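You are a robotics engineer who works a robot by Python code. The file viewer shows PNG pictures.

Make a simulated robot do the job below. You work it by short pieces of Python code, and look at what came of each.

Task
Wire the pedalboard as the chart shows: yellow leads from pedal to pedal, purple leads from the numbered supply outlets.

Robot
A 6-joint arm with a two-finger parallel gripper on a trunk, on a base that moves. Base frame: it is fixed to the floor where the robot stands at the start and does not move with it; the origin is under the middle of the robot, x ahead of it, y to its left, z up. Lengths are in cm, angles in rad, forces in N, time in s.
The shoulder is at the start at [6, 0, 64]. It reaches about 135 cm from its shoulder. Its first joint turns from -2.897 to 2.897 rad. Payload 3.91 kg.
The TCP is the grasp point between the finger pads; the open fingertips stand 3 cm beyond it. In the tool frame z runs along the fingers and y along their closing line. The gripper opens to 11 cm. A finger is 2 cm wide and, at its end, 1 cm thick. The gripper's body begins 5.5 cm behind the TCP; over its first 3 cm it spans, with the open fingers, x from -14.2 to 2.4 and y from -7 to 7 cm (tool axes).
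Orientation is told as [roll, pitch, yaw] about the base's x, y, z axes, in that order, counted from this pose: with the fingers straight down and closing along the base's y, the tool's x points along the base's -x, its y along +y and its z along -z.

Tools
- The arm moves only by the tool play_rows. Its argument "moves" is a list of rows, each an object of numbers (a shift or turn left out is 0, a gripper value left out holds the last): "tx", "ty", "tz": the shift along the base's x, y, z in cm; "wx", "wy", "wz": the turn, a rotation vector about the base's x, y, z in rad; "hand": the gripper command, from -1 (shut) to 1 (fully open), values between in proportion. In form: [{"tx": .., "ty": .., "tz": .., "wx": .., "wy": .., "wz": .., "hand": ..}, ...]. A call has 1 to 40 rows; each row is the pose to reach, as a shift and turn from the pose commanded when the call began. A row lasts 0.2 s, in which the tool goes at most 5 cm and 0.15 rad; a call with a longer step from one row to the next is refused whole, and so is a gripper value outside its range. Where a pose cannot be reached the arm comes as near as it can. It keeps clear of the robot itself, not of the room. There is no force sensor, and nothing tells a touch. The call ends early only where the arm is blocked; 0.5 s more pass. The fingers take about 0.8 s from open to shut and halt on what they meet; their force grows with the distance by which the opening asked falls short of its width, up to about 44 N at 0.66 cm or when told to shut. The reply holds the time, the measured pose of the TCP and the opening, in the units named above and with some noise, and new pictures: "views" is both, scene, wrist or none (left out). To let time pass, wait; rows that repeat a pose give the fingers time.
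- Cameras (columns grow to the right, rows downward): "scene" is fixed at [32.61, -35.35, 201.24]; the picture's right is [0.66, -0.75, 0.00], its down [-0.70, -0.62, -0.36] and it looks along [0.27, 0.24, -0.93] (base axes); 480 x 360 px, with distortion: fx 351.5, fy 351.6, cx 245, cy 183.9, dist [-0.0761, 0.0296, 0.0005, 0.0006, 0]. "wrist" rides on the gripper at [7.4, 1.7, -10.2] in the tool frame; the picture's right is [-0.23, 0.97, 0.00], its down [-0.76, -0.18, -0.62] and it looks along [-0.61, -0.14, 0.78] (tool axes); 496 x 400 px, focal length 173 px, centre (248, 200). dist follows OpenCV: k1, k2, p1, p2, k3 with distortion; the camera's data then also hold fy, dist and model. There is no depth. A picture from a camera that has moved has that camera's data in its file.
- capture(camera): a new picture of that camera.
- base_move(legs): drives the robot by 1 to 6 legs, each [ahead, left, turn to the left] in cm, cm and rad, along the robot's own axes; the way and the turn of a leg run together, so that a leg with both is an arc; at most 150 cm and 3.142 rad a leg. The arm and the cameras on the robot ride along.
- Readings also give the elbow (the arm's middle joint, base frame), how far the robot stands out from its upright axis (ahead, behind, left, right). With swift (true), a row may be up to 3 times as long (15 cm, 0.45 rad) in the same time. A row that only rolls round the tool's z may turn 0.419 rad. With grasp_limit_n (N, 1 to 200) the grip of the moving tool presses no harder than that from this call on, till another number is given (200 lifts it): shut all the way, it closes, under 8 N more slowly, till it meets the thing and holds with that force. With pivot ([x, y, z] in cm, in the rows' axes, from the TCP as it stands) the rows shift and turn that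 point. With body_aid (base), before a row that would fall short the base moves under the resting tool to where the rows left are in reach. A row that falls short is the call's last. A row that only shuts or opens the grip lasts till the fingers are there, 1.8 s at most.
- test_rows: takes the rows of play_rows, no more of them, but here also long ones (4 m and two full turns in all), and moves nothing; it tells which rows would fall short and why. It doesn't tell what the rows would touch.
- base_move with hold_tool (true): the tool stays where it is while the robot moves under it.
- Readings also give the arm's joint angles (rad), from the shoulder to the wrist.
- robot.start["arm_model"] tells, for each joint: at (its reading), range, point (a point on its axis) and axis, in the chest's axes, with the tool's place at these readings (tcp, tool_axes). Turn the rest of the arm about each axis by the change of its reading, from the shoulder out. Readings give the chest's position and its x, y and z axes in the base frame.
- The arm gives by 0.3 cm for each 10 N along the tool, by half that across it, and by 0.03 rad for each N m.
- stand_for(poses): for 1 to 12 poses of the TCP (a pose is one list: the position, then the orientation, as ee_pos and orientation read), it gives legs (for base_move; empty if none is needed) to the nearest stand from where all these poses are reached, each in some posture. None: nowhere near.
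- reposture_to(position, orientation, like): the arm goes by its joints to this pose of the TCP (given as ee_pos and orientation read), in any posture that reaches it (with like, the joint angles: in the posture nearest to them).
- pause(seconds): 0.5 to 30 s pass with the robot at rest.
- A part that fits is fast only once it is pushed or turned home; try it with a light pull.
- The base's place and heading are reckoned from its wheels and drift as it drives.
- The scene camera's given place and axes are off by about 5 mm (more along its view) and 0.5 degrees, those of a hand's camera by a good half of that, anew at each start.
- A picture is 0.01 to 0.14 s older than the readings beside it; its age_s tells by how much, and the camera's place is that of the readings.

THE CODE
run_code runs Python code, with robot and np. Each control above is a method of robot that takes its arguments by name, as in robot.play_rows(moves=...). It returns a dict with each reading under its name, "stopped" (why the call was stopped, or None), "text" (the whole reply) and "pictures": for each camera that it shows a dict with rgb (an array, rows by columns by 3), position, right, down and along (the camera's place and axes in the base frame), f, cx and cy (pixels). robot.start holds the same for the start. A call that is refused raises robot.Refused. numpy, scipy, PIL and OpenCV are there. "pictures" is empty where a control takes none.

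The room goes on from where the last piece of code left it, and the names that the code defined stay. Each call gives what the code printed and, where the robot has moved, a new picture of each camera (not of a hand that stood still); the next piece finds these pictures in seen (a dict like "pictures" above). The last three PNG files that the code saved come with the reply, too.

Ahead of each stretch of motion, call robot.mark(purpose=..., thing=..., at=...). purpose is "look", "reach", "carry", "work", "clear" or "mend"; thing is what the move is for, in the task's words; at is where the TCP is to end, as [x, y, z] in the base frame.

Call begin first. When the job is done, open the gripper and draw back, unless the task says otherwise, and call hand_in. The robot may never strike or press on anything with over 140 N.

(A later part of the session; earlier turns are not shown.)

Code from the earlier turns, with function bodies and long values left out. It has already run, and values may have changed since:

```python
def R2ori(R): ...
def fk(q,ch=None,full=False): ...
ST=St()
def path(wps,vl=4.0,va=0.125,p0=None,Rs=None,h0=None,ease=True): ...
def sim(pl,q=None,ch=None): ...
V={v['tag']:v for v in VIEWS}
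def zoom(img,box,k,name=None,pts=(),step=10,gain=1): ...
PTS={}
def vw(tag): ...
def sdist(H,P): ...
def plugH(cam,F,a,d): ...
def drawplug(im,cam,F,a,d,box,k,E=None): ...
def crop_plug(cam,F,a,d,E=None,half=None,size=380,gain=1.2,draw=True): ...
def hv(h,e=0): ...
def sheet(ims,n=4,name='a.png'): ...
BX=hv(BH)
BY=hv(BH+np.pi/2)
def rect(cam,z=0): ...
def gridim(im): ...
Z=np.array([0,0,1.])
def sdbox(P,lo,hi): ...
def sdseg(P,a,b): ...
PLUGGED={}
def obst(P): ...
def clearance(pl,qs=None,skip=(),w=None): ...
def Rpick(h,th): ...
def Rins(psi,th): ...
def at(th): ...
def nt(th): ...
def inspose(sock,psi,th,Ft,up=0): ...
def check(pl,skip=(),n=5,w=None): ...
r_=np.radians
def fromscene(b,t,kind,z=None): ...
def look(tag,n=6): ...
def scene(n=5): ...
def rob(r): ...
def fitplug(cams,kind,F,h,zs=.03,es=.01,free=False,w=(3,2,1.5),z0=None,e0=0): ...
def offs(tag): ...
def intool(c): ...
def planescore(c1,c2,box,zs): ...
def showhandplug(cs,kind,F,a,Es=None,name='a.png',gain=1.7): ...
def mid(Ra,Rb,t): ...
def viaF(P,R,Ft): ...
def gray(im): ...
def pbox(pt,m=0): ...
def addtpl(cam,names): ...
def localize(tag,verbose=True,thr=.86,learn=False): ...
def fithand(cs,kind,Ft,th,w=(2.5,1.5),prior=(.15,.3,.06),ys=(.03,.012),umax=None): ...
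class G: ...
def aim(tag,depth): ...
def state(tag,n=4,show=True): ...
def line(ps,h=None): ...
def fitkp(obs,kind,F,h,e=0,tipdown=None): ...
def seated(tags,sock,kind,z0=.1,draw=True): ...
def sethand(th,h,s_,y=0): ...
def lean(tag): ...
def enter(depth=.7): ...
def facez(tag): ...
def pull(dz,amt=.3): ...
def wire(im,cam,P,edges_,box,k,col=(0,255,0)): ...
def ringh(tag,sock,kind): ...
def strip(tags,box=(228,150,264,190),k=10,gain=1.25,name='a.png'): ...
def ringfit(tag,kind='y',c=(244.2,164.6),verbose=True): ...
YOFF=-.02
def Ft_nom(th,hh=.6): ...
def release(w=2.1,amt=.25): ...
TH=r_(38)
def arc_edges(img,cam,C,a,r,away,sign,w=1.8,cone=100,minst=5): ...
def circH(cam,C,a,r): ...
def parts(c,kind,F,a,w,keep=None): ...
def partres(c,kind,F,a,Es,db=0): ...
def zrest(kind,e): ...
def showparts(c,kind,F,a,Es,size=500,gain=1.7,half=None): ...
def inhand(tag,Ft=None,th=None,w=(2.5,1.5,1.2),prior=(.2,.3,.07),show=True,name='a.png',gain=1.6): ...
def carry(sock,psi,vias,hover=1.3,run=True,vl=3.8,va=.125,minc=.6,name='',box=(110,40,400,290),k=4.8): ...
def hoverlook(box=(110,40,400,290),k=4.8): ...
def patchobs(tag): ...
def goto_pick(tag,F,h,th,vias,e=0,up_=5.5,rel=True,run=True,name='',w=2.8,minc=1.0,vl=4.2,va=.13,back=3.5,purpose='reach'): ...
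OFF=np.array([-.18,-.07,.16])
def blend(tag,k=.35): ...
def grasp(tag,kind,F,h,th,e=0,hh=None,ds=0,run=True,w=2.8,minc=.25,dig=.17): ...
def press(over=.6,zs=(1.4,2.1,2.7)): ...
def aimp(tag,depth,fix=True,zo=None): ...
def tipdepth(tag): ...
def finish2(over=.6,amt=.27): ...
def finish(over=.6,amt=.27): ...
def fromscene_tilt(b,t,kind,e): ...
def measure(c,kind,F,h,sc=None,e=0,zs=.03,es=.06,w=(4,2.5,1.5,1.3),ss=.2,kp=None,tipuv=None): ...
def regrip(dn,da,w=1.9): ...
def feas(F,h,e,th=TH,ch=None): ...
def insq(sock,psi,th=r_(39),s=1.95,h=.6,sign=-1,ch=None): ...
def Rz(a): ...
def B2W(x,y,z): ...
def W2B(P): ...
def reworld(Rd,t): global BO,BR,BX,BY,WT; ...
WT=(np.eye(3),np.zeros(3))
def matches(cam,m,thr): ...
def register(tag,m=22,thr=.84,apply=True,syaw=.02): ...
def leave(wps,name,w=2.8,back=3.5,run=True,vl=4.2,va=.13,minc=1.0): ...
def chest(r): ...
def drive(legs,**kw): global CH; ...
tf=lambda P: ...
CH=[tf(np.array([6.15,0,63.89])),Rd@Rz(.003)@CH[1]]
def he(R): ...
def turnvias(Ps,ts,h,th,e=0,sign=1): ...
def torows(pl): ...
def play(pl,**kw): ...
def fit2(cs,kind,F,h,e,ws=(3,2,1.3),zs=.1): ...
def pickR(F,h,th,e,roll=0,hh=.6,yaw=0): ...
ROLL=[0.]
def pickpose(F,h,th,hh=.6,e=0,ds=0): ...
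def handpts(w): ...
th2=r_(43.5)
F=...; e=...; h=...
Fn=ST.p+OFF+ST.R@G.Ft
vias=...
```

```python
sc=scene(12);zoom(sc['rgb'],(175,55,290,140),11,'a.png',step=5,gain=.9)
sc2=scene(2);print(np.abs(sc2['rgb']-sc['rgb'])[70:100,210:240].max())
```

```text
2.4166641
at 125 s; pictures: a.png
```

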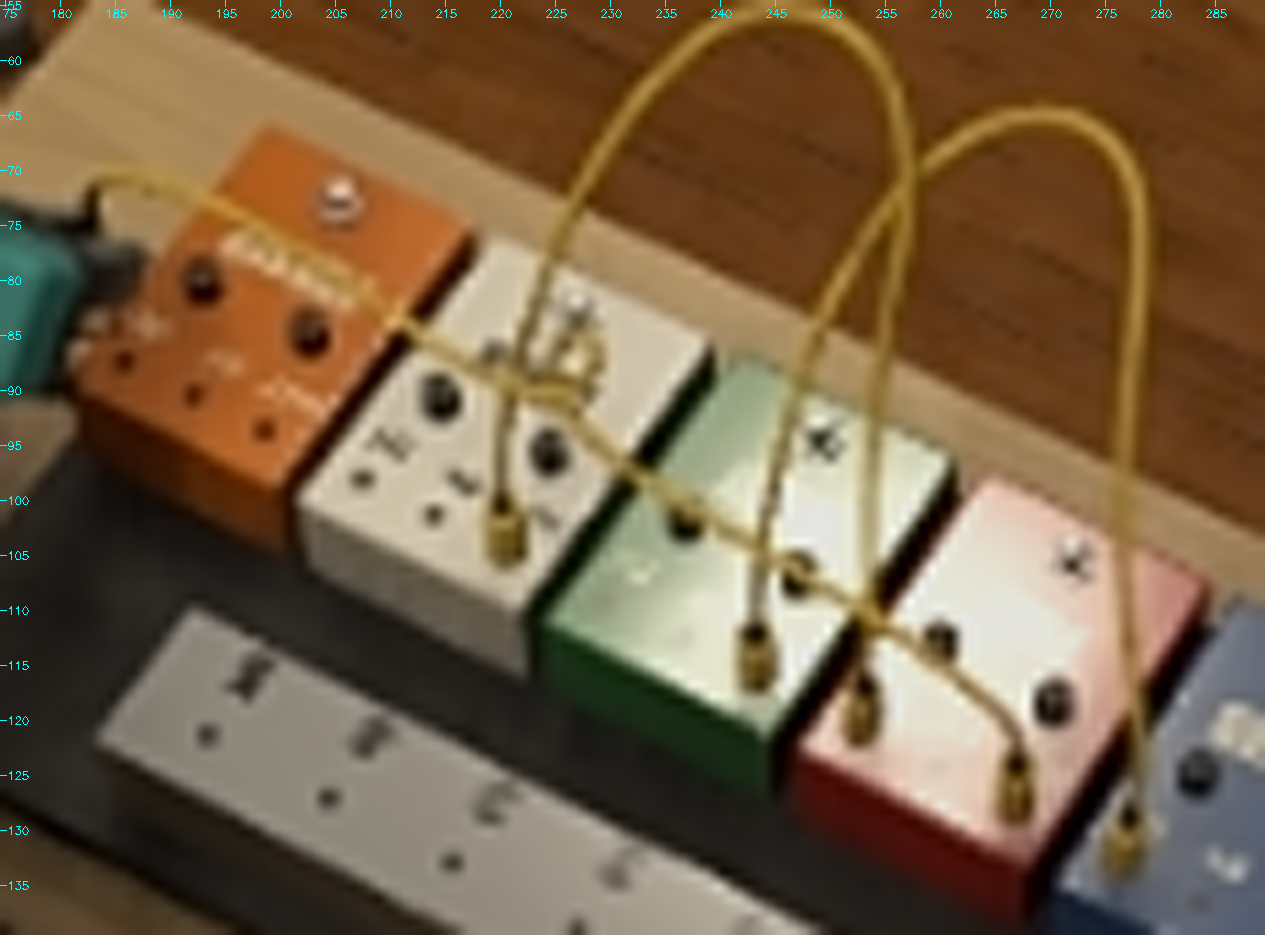

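```python
sethand(43.6,.91,1.9,YOFF)
finish()
```

```text
tip-socket at hover [0.11 0.22 1.24]
t 126.7 pos [77.12, 35.44, 96.84] err [-0.11  0.08  0.14] rot err(deg) [-0.35  0.51 -0.29] grip 1.25 q [-0.86  0.35  0.    1.42 -0.64  0.87 -2.12] stopped None
loc PhI_j 15 pts, median err 0.23 corr [-0.02 -0.08 -0.08] [-0.02 -0.1  -0.02] actual-cmd [-0.19  0.03  0.07] [-0.41  0.29 -0.37]
PhI_j tip-socket [ 0.03 -0.05 -0.75] face over top 2.05
held back by 0.03
t 128.0 pos [76.96, 35.39, 94.79] err [-0.27  0.03  0.79] rot err(deg) [-0.03 -0.66 -0.3 ] grip 1.25 q [-0.87  0.35  0.    1.46 -0.68  0.82 -2.07] stopped None
loc PhI_k 10 pts, median err 0.19 corr [ 0.01 -0.03  0.02] [-0.02 -0.04 -0.09] actual-cmd [-0.31  0.04  0.81] [-0.05 -0.66 -0.41]
PhI_k tip-socket [ 0.01 -0.   -2.68] face over top 0.12
pressed: deflection 0.74
PhI_k [244.73 167.68   4.89] [244.86 168.45   8.15] ring in tool [ 0.89 -0.02  1.79] ring over top 2.84
t 128.9 pos [77.0, 35.5, 94.84] err [-0.23  0.14 -0.12] rot err(deg) [-0.34  0.11 -0.33] grip 1.25 q [-0.86  0.35  0.    1.45 -0.67  0.84 -2.09] stopped None
loc PhI_m 10 pts, median err 0.2 corr [ 0.03 -0.07 -0.01] [ 0.   -0.03 -0.11] actual-cmd [-0.25  0.07 -0.12] [-0.35  0.02 -0.46]
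PhI_m tip-socket [-0.01 -0.01 -2.67] face over top 0.13
pull: plug rose by 0.005 of 0.27
at 129 s; pictures: scene, wrist, a.png
```

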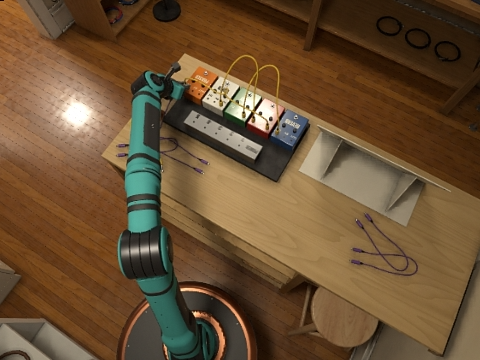

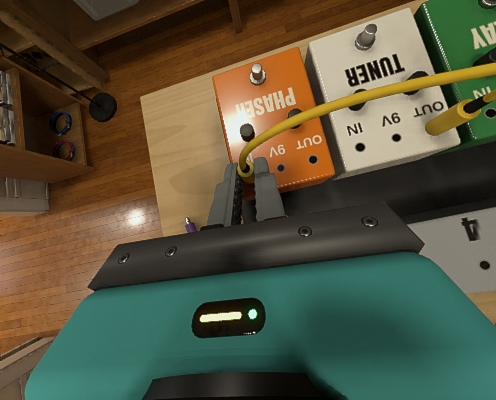

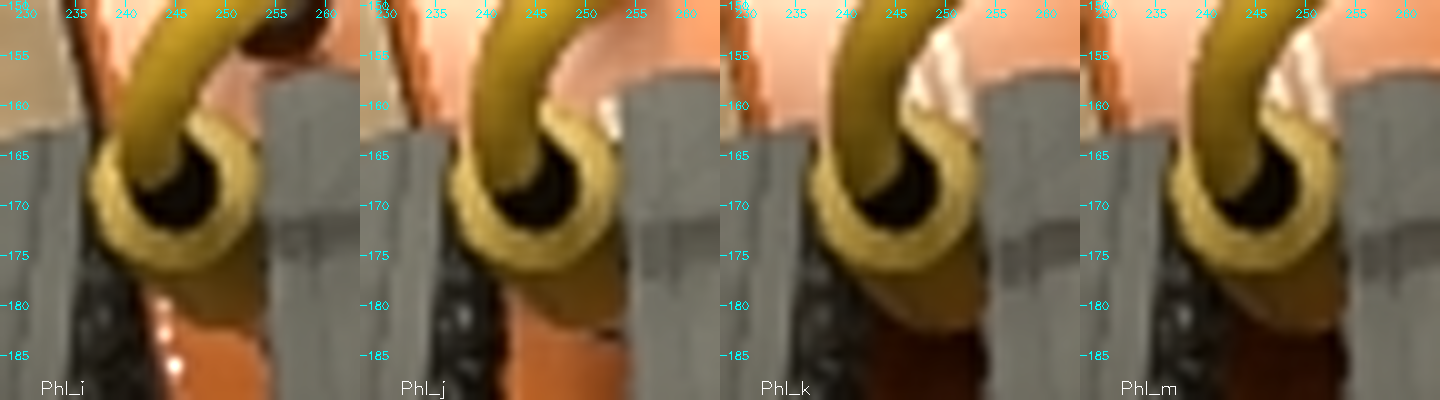

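```python
PLUGGED['PhI']='y'
FB,hB=fromscene((158.5,155.6),(162.2,171.6),'y');FA,hA=fromscene((147.3,159.3),(151.2,175.2),'y')
def p6(p,R): return [*map(float,p),*map(float,R2ori(R))]
print(robot.stand_for(poses=[p6(*pickpose(FB,hB,TH))])['text'])
for bx,by in((-1,24),(-1,28),(-2,34)):
    ch=[np.array([bx+6.15,by,63.89]),np.eye(3)];print(bx,by,feas(FB,hB,0,ch=ch),insq('DeI',r_(20),sign=1,ch=ch)[0])
# the same pose seen from this stand
sh=CH[0]-np.array([5.15,28,63.89]);pg,Rg=pickpose(FB,hB,TH)
Rm=Rins(r_(-150),0);pl=path([(ST.p+[-12,-5,6],Rins(r_(-20),r_(20))),(np.array([58,10,105.]),Rins(r_(-90),0)),(pg+sh+Z*15,Rins(r_(-200),r_(-20))),(pg+sh+Z*5,Rins(r_(-270),r_(-40))),(pg+sh,Rg)],vl=8,va=.3)
print(len(pl),robot.test_rows(moves=torows(pl))['text'])
```

```text
len 6.69 of 6.4 F [51.17 22.49 85.6 ] heading -122.0
len 6.65 of 6.4 F [47.49 24.51 85.6 ] heading -120.6
legs: [[-7.5, 37.5, 0.0]]
-1 24 [-0.26  0.07  0.    2.01 -0.58  1.78  2.49] [0.19 0.11 0.   1.76 0.5  0.74 2.31]
-1 28 [-0.2   0.05  0.    2.03 -0.62  1.74  2.44] [0.25 0.12 0.   1.74 0.54 0.77 2.24]
-2 34 [-0.09  0.06  0.    2.03 -0.68  1.69  2.37] [0.34 0.17 0.   1.68 0.57 0.82 2.16]
21 every row is in reach
at 129 s; pictures: scene, wrist
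```

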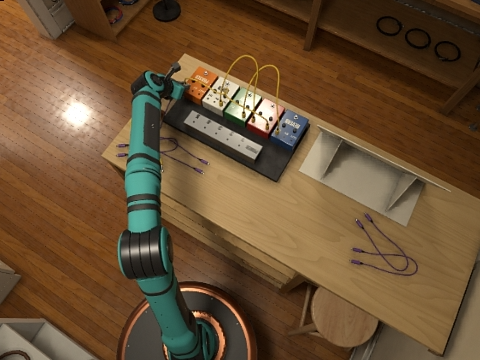

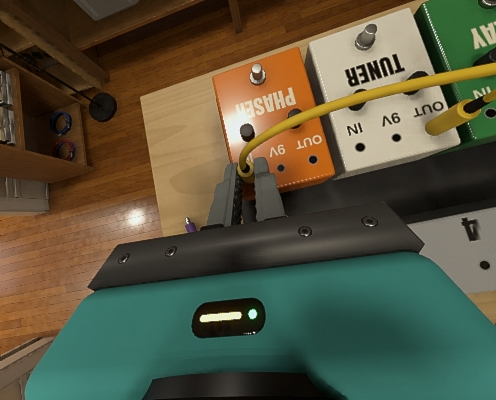

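```python
ok=leave([(B2W(-10,21.5,101.5),Rins(r_(-5),r_(35))),(B2W(-17,17.5,103),Rins(r_(-55),r_(22))),(B2W(-21,15,103),Rins(r_(-115),r_(12)))],'yellow plug in PHASER IN',va=.145)
c=look('pre_l');register('pre_l',apply=False);zoom(c['rgb'],(0,0,496,300),2.6,'b.png',step=20)
```

```text
20 rows; ik 0.01 q [-0.84  0.26  0.    1.34 -0.06  1.74 -0.31] [(7.11, 'tip', 'plugPhI', 0), (7.99, 'tip', 'supply', 0), (8.71, 'tip', 'pedals', 0), (9.47, 'finger', 'plugPhI', 0)]
t 134.0 pos [59.56, 24.43, 103.21] err [-0.09  0.01  0.21] rot err(deg) [-0.02  0.57  0.09] grip 2.85 q [-0.83  0.25  0.    1.35 -0.06  1.75 -0.31] stopped None
register 16 pts; inliers 16 median 0.13 shift [-0.07 -0.16] yaw deg 0.04 z -0.06 [0.01 0.04]
at 134 s; pictures: scene, wrist, b.png
```

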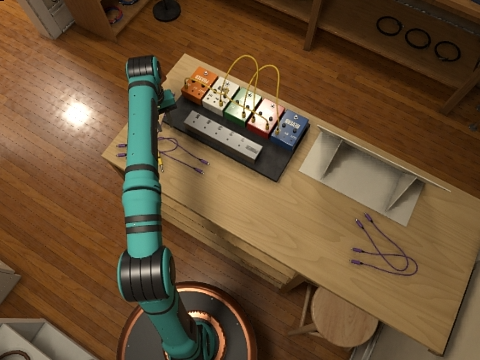

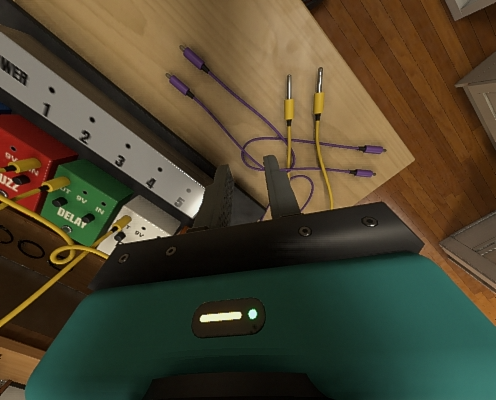

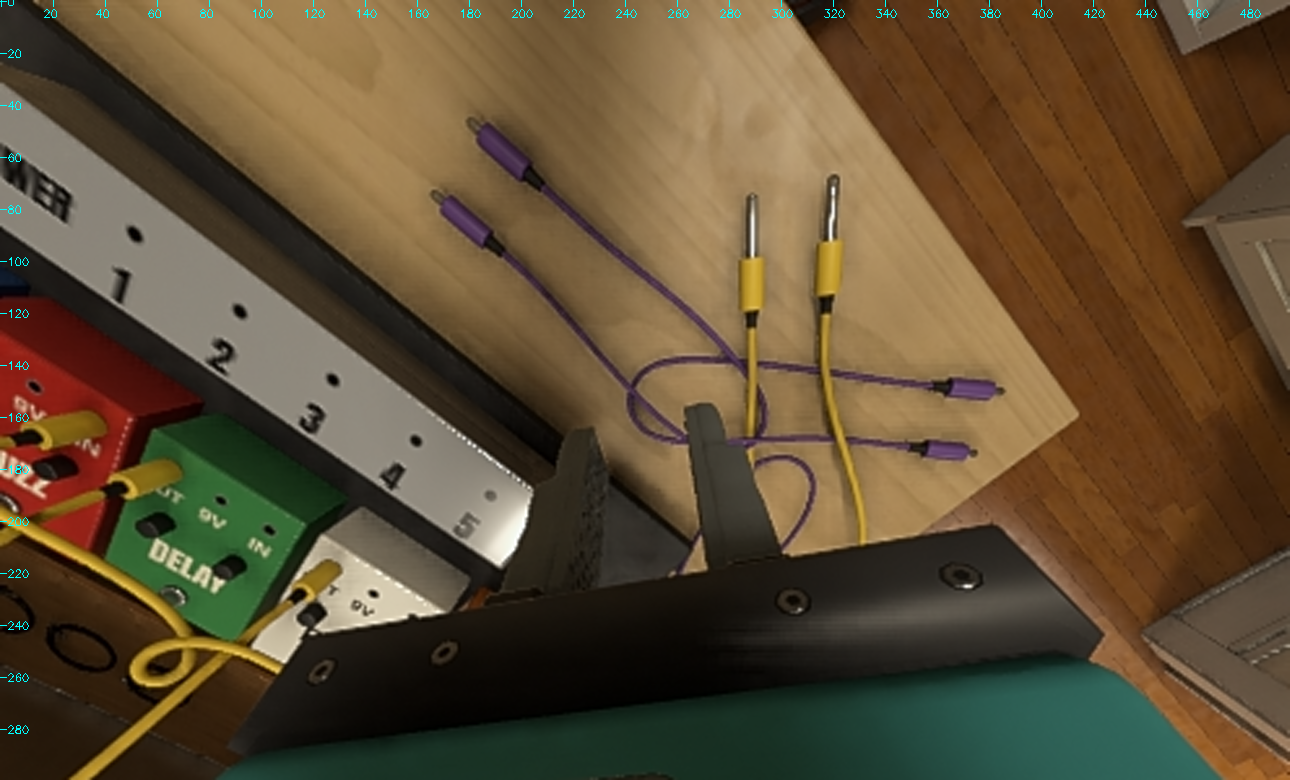

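```python
pg,Rg=pickpose(FB,hB,TH);robot.mark(purpose='reach',thing='yellow lead for DELAY IN',at=pg.tolist())
drive([[-6.4,54.5,0]],hold_tool=True)
c=look('post_l');register('post_l');print(WT);c=vw('post_l');zoom(c['rgb'],(225,120,345,200),11,'b.png',step=10,gain=1.3)
sc=scene(8);zoom(sc['rgb'],(100,60,300,240),6.5,'a.png',step=10)
```

```text
clock: 145.5
ee_pos: [58.73, 25.26, 103.17]
orientation: [0.011, 0.212, 1.146]
grip_width: 2.85
joint angles: [-0.009, -0.058, 0.0, 1.714, -0.188, 1.581, -1.127]
elbow: [5.38, 28.62, 123.29]
robot x, y, heading: [-1.83, 28.42, 0.003]
stands out: [73.0, 30.5, 30.5, 30.5]
chest position: [4.41, 28.63, 63.95]
chest axes: [[1.0, 0.0012, -0.0028], [-0.0012, 1.0, 0.0], [0.0028, 0.0, 1.0]]
err [-0.92  0.84  0.17] [0.12 0.62 0.53] CH [ 4.5  28.23 63.89]
register 18 pts; inliers 16 median 0.15 shift [-0.52 -0.08] yaw deg -0.09 z -0.01 [-0.01  0.  ]
register 17 pts; inliers 16 median 0.16 shift [-0. -0.] yaw deg 0.01 z -0.01 [-0.    0.01]
(array([[ 1.,  0.,  0.],
       [-0.,  1.,  0.],
       [ 0.,  0.,  1.]]), array([-0.43,  0.07, -0.  ]))
at 146 s; pictures: scene, wrist, b.png, a.png
```

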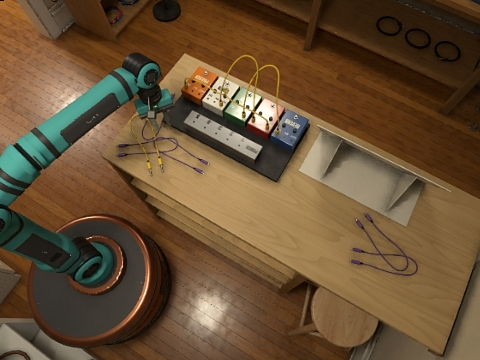

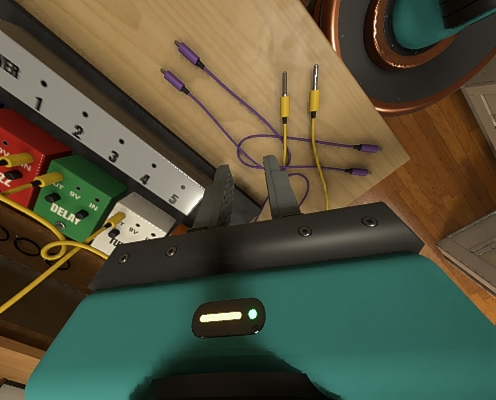

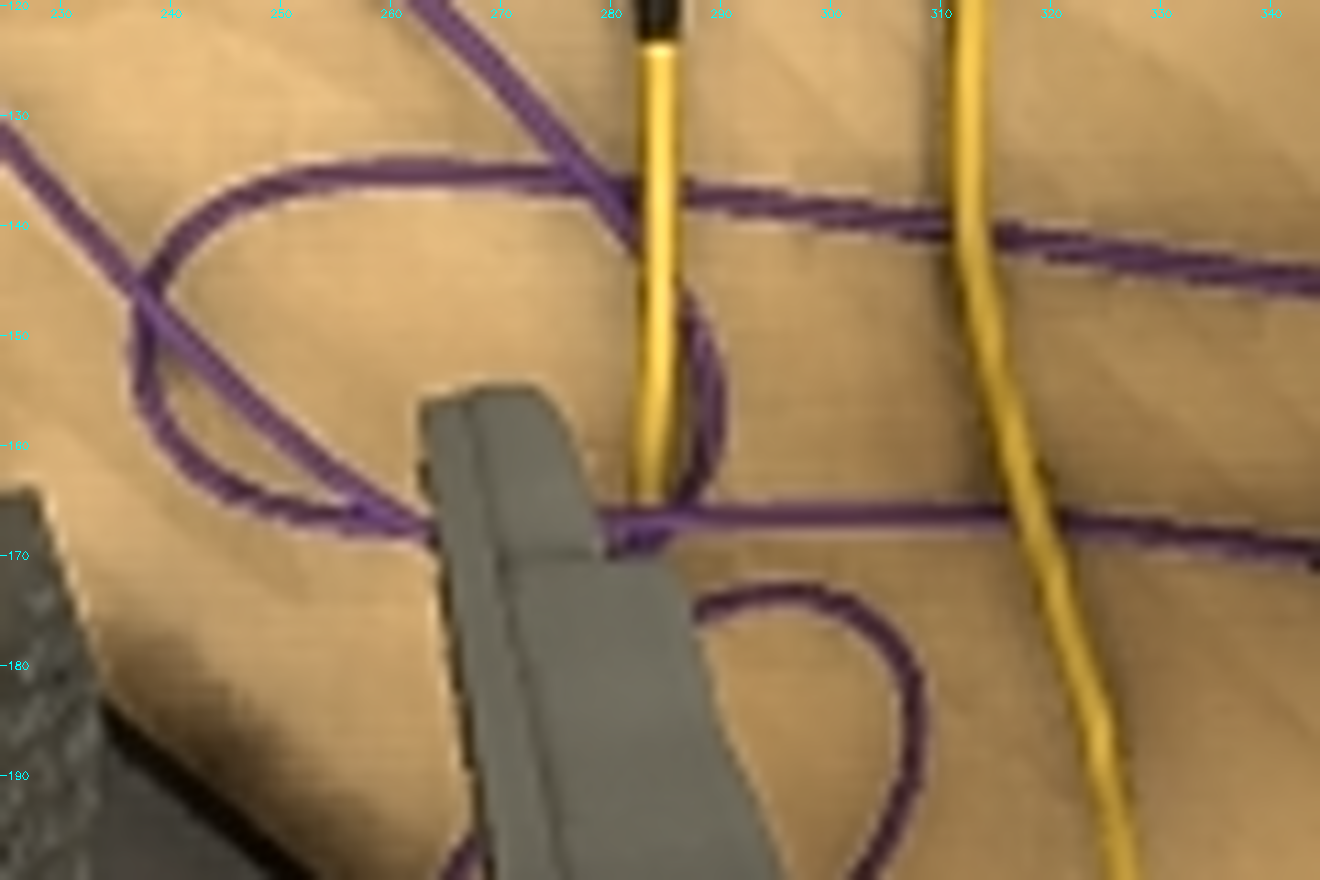

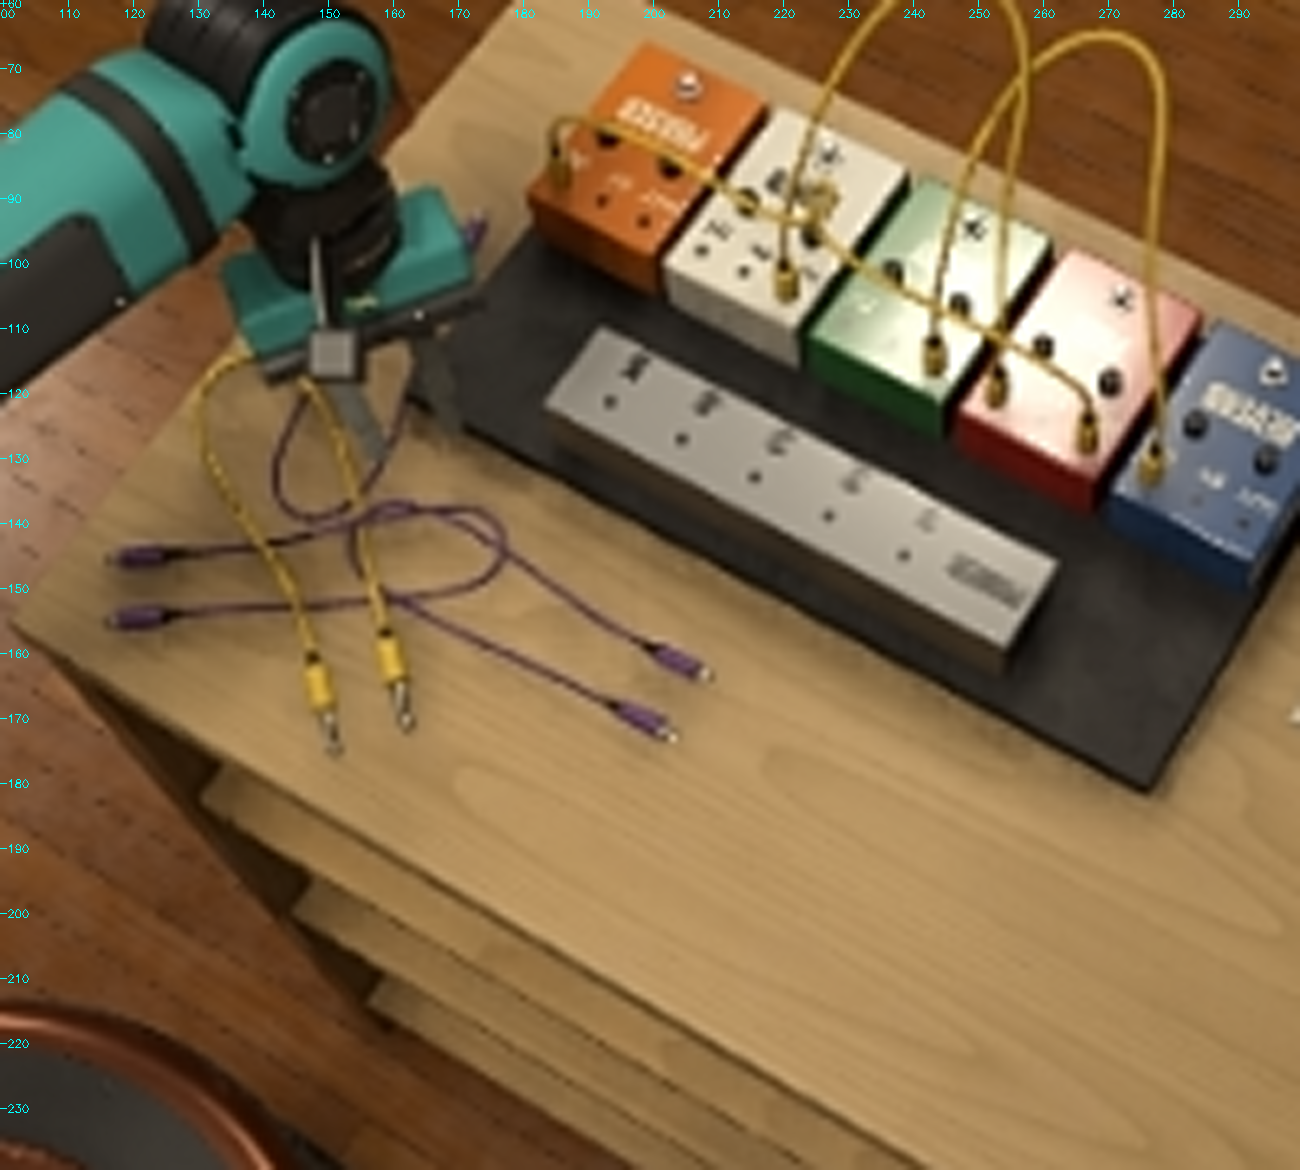

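```python
CH=[np.array([4.4,28.6,63.89]),CH[1]];ST.p=np.array([58.73,25.26,103.17])-[-.12,0,.17];ST.R=Rz(r_(.48))@ST.R
print(fk(ST.q)[0])
FA,hA=fromscene((147.3,159.3),(151.2,175.2),'y')
FA,hA,eA=fit2([c,sc],'y',FA,hA,0,zs=.03)
vias=turnvias([(57,26,103),(54.5,27,101.5),(51.5,27.5,98.5)],[.25,.5,.75],hA,TH,sign=-1)
c=goto_pick('y1a_h',FA,hA,TH,vias,rel=False,name='yellow lead for PHASER OUT',va=.146)
if c is not None:
    c=blend('y1a_h');print(offs('y1a_h'));F,h,e=measure(c,'y',FA,hA,sc);zoom(c['rgb'],(120,40,380,240),5,'b.png')
```

```text
[ 58.47  25.24 103.31]
len 6.65 of 6.4 F [46.98 24.48 85.6 ] heading -120.7
F [47.   24.23 85.64] board [-32.96  17.13  85.64] heading -118.7 elev -0.0 over rest -0.01 [87, 29]
25 rows; ik 0.0 [0.] q [-0.25 -0.04  0.    2.02 -0.64  1.82  2.38] [-0.24 -0.01  0.    2.1  -0.63  1.73  2.44] max [0.69 1.82 2.38] dq 0.2 
 [(5.38, 'tip', 'table', 24), (6.86, 'finger', 'table', 24), (6.91, 'camera', 'table', 24), (8.51, 'camera', 'board', 24)] 
 at grasp [(0.04, 'tip', 'table', 0), (1.52, 'finger', 'table', 0), (1.57, 'camera', 'table', 0), (4.36, 'palm', 'table', 0), (5.81, 'camera', 'board', 0)]
t 151.7 pos [48.94, 28.02, 93.08] err [-0.19  0.15  0.06] rot err(deg) [-0.24 -0.15  0.68] grip 2.85 q [-0.26 -0.05  0.    2.03 -0.64  1.82  2.38] stopped None
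(array([-0.16, -0.  ,  0.14]), array([-0.  , -0.  ,  0.01]))
fit F [46.75 24.08 85.67] heading -120.8 elev 0.1 over rest 0.02 along shift 0.25 [95, 22, 17] []
at 152 s; pictures: scene, wrist, a.png, b.png
```

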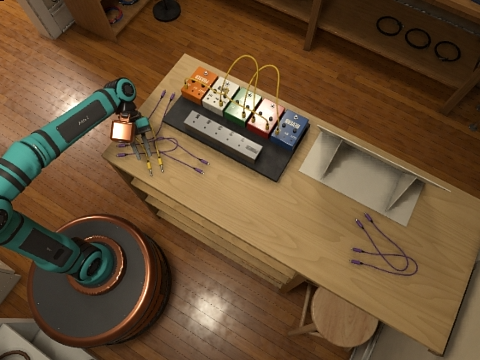

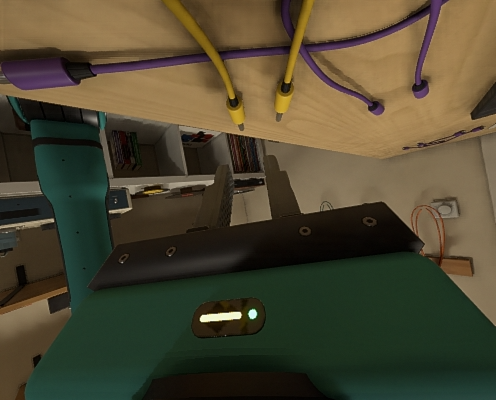

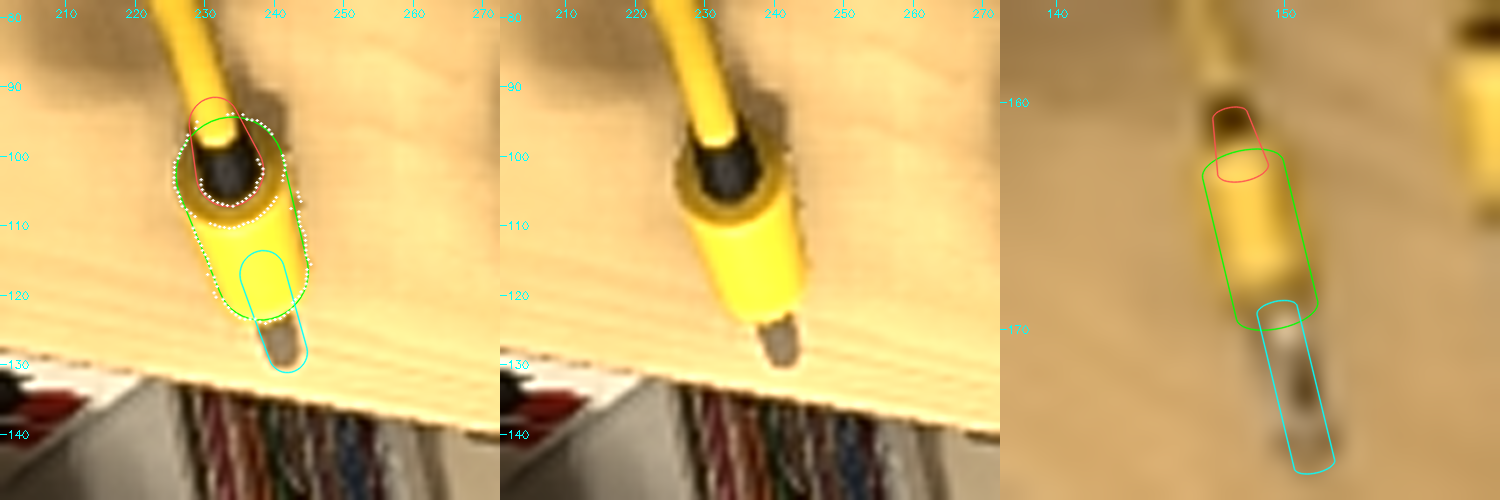

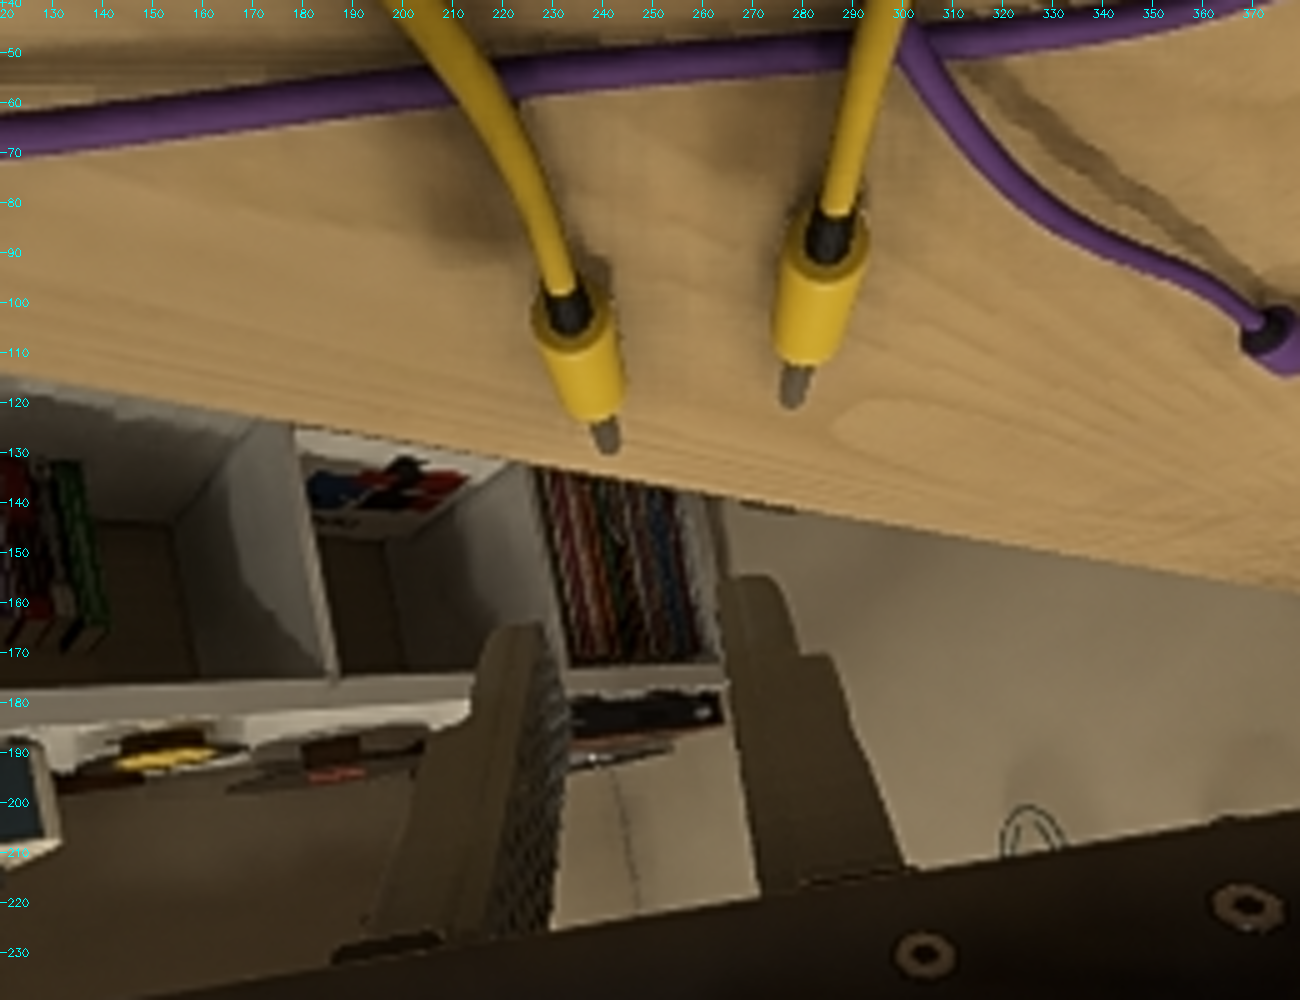

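```python
c=grasp('y1a_h','y',F,r_(-120.4),TH,0,dig=.13,ds=.06)
```

```text
h 0.8 offset [-0.16 -0.    0.14] [(-0.13, 'tip', 'table', 3), (1.35, 'finger', 'table', 3), (1.39, 'camera', 'table', 3), (4.18, 'palm', 'table', 3), (5.43, 'camera', 'board', 3)]
t 153.4 pos [48.61, 27.4, 87.64] err [-0.13  0.18  0.28] rot err(deg) [ 0.13 -0.07  0.65] grip 1.24 q [-0.24 -0.02  0.    2.1  -0.62  1.74  2.45] stopped None
actual-cmd [-0.2   0.17  0.3 ]
y1a_hc in hand: theta 38.9 h 0.668 s 1.87 tip [-2.45 -0.02  6.22] [30, 12, 18]
at 153 s; pictures: scene, wrist, a.png
```

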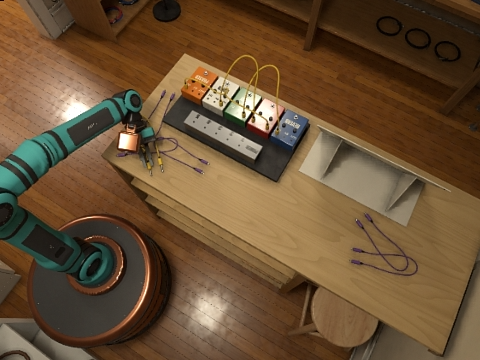

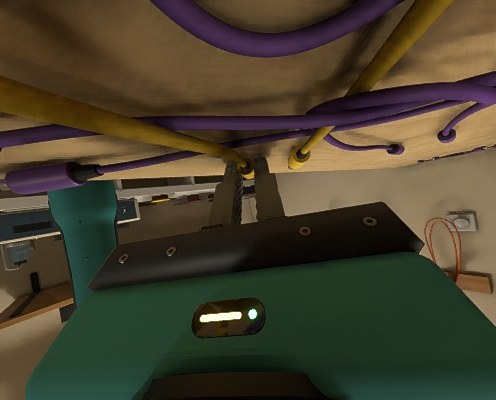

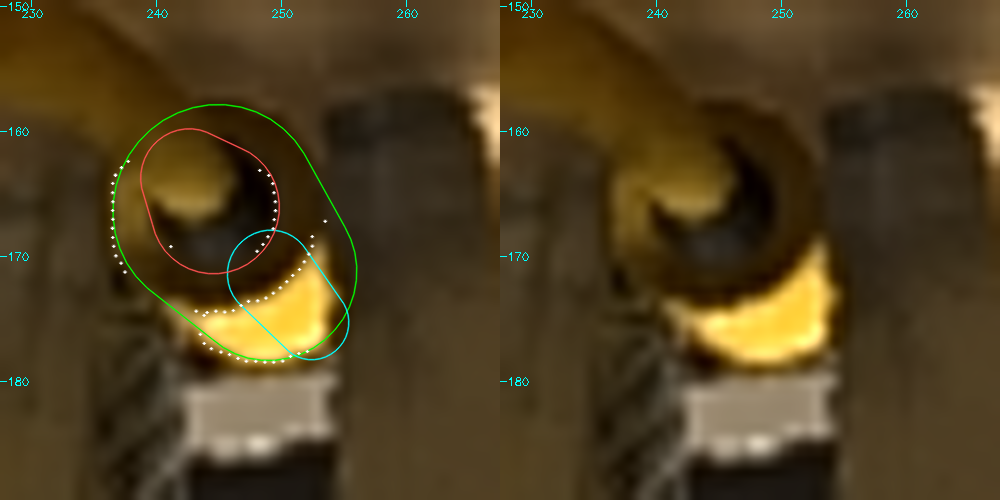

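```python
zoom(V['y1a_hc']['rgb'],(270,55,496,180),6,'a.png',step=10,gain=2.0)
zoom(V['y1a_h']['rgb'],(260,0,496,110),5.5,'b.png',step=10,gain=1.6)
zoom(V['post_r']['rgb'],(20,160,100,215),14,'c.png',step=10,gain=1.3)
```

```text
at 153 s; pictures: a.png, b.png, c.png
```

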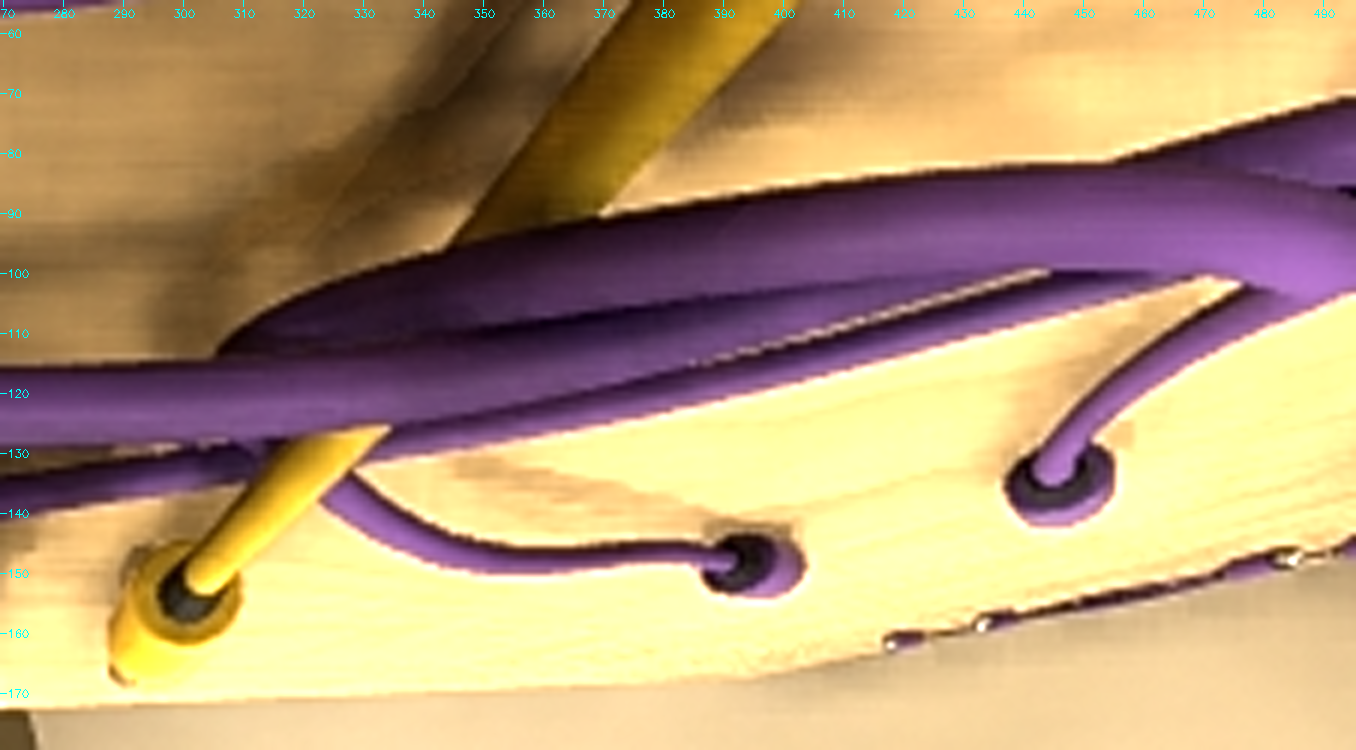

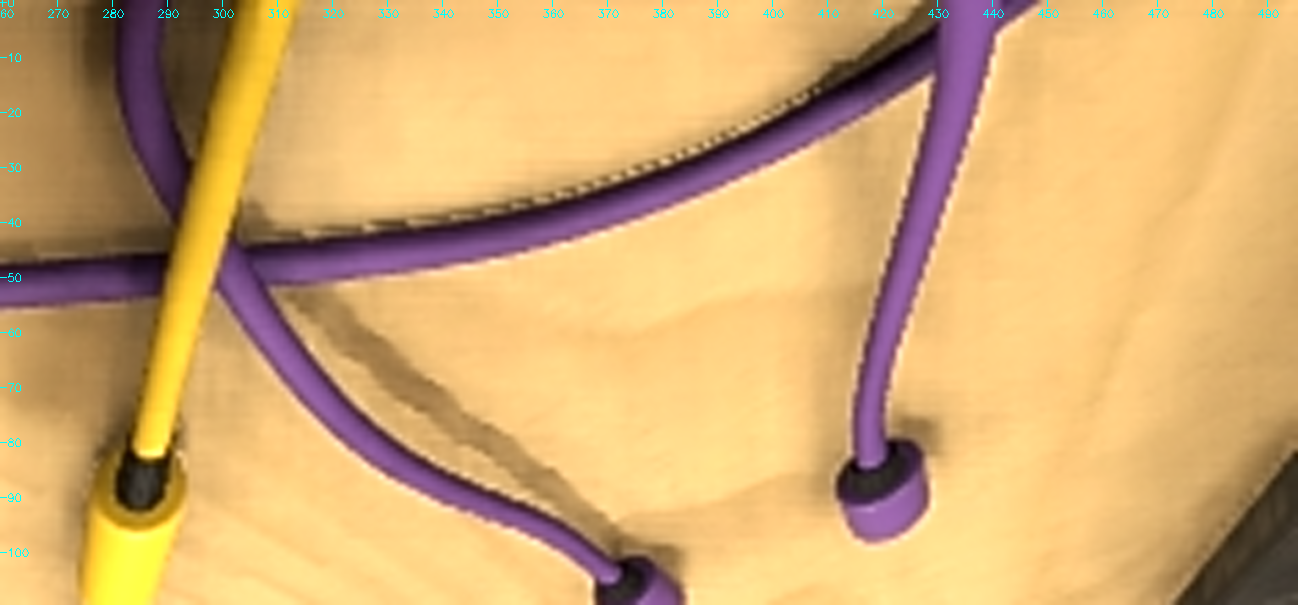

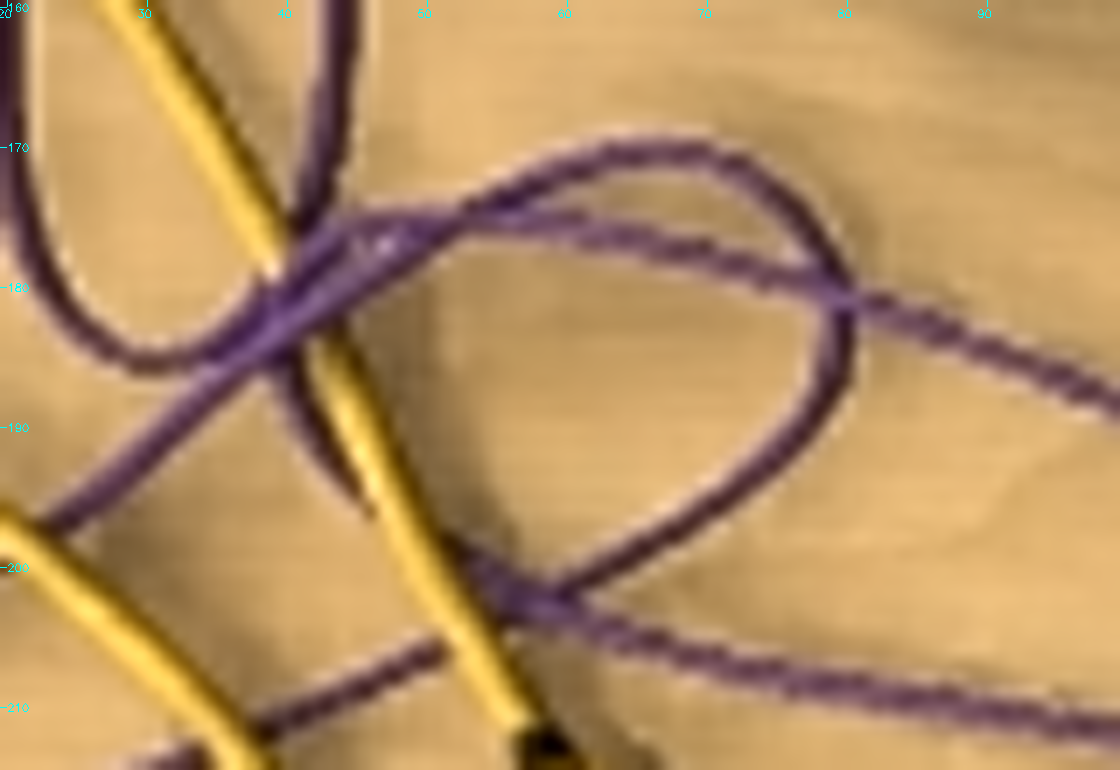

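```python
sethand(38.8,.665,1.87,YOFF)
def lift(vias,name,at_=None,run=True,vl=3.6,va=.125,minc=.6,purpose='carry'):
    pl=path([viaF(P,R,G.Ft) for P,R in vias],vl=vl,va=va);qs,es=sim(pl);cl=clearance(pl[1:],qs[1:],w=1.3)
    print(len(pl),'rows; ik',es.max().round(2),'q',qs[-1],'max',np.abs(qs[:,4:]).max(0),'min q6',qs[:,5].min().round(2),'dq',np.abs(np.diff(qs,axis=0)).max().round(2),cl[:3])
    t=robot.test_rows(moves=torows(pl[:40]))['text']
    if 'every row' not in t or cl[0][0]<minc or es.max()>.5 or len(pl)>40: print('NOT RUN',t);return False
    if run: robot.mark(purpose=purpose,thing=name,at=list(map(float,pl[-1][0] if at_ is None else at_)));play(pl)
    return run
Fn=ST.p+OFF+ST.R@G.Ft;Ri=Rins(r_(18),G.th);M=lambda t:mid(ST.R,Ri,t)
for n in(15,18,22): q,er,cl=insq('PhO',r_(n),r_(38.8),1.87,.665,1);print(n,q,[c_[:3] for c_ in cl[:4]])
vias=[(Fn+[0,0,2.2],M(0)),(Fn+[2,3,8],M(.15)),((55,34,104),M(.6)),((60,38,117),M(.95))]
if lift(vias,'yellow plug into PHASER OUT',inspose('PhO',r_(18),G.th,G.Ft)[0]):
    c=look('y1_up');sc=scene();zoom(sc['rgb'],(90,40,290,220),6.5,'a.png',step=10);zoom(c['rgb'],(0,0,496,300),2.6,'b.png',step=20)
```

```text
15 [0.04 0.05 0.   1.83 0.32 0.63 2.64] [(0.63, 'tip', 'pedals'), (2.19, 'housing', 'supply'), (2.34, 'tip', 'knobs'), (2.54, 'finger', 'pedals')]
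18 [0.05 0.05 0.   1.83 0.38 0.66 2.55] [(0.63, 'tip', 'pedals'), (2.08, 'housing', 'supply'), (2.24, 'tip', 'knobs'), (2.52, 'finger', 'pedals')]
22 [0.07 0.06 0.   1.82 0.44 0.69 2.43] [(0.63, 'tip', 'pedals'), (1.88, 'housing', 'supply'), (2.1, 'tip', 'knobs'), (2.5, 'finger', 'pedals')]
15 rows; ik 0.0 q [-0.13 -0.24  0.    1.62  0.11  1.17  2.91] max [0.62 1.79 2.91] min q6 1.17 dq 0.07 [(4.94, 'tip', 'table', 0), (6.52, 'finger', 'table', 0), (7.53, 'camera', 'table', 0)]
t 157.0 pos [58.45, 37.54, 120.86] err [0.09 0.04 0.14] rot err(deg) [-0.27 -0.16  0.2 ] grip 1.24 q [-0.13 -0.24  0.    1.61  0.1   1.17  2.91] stopped None
at 157 s; pictures: scene, wrist, a.png, b.png
```

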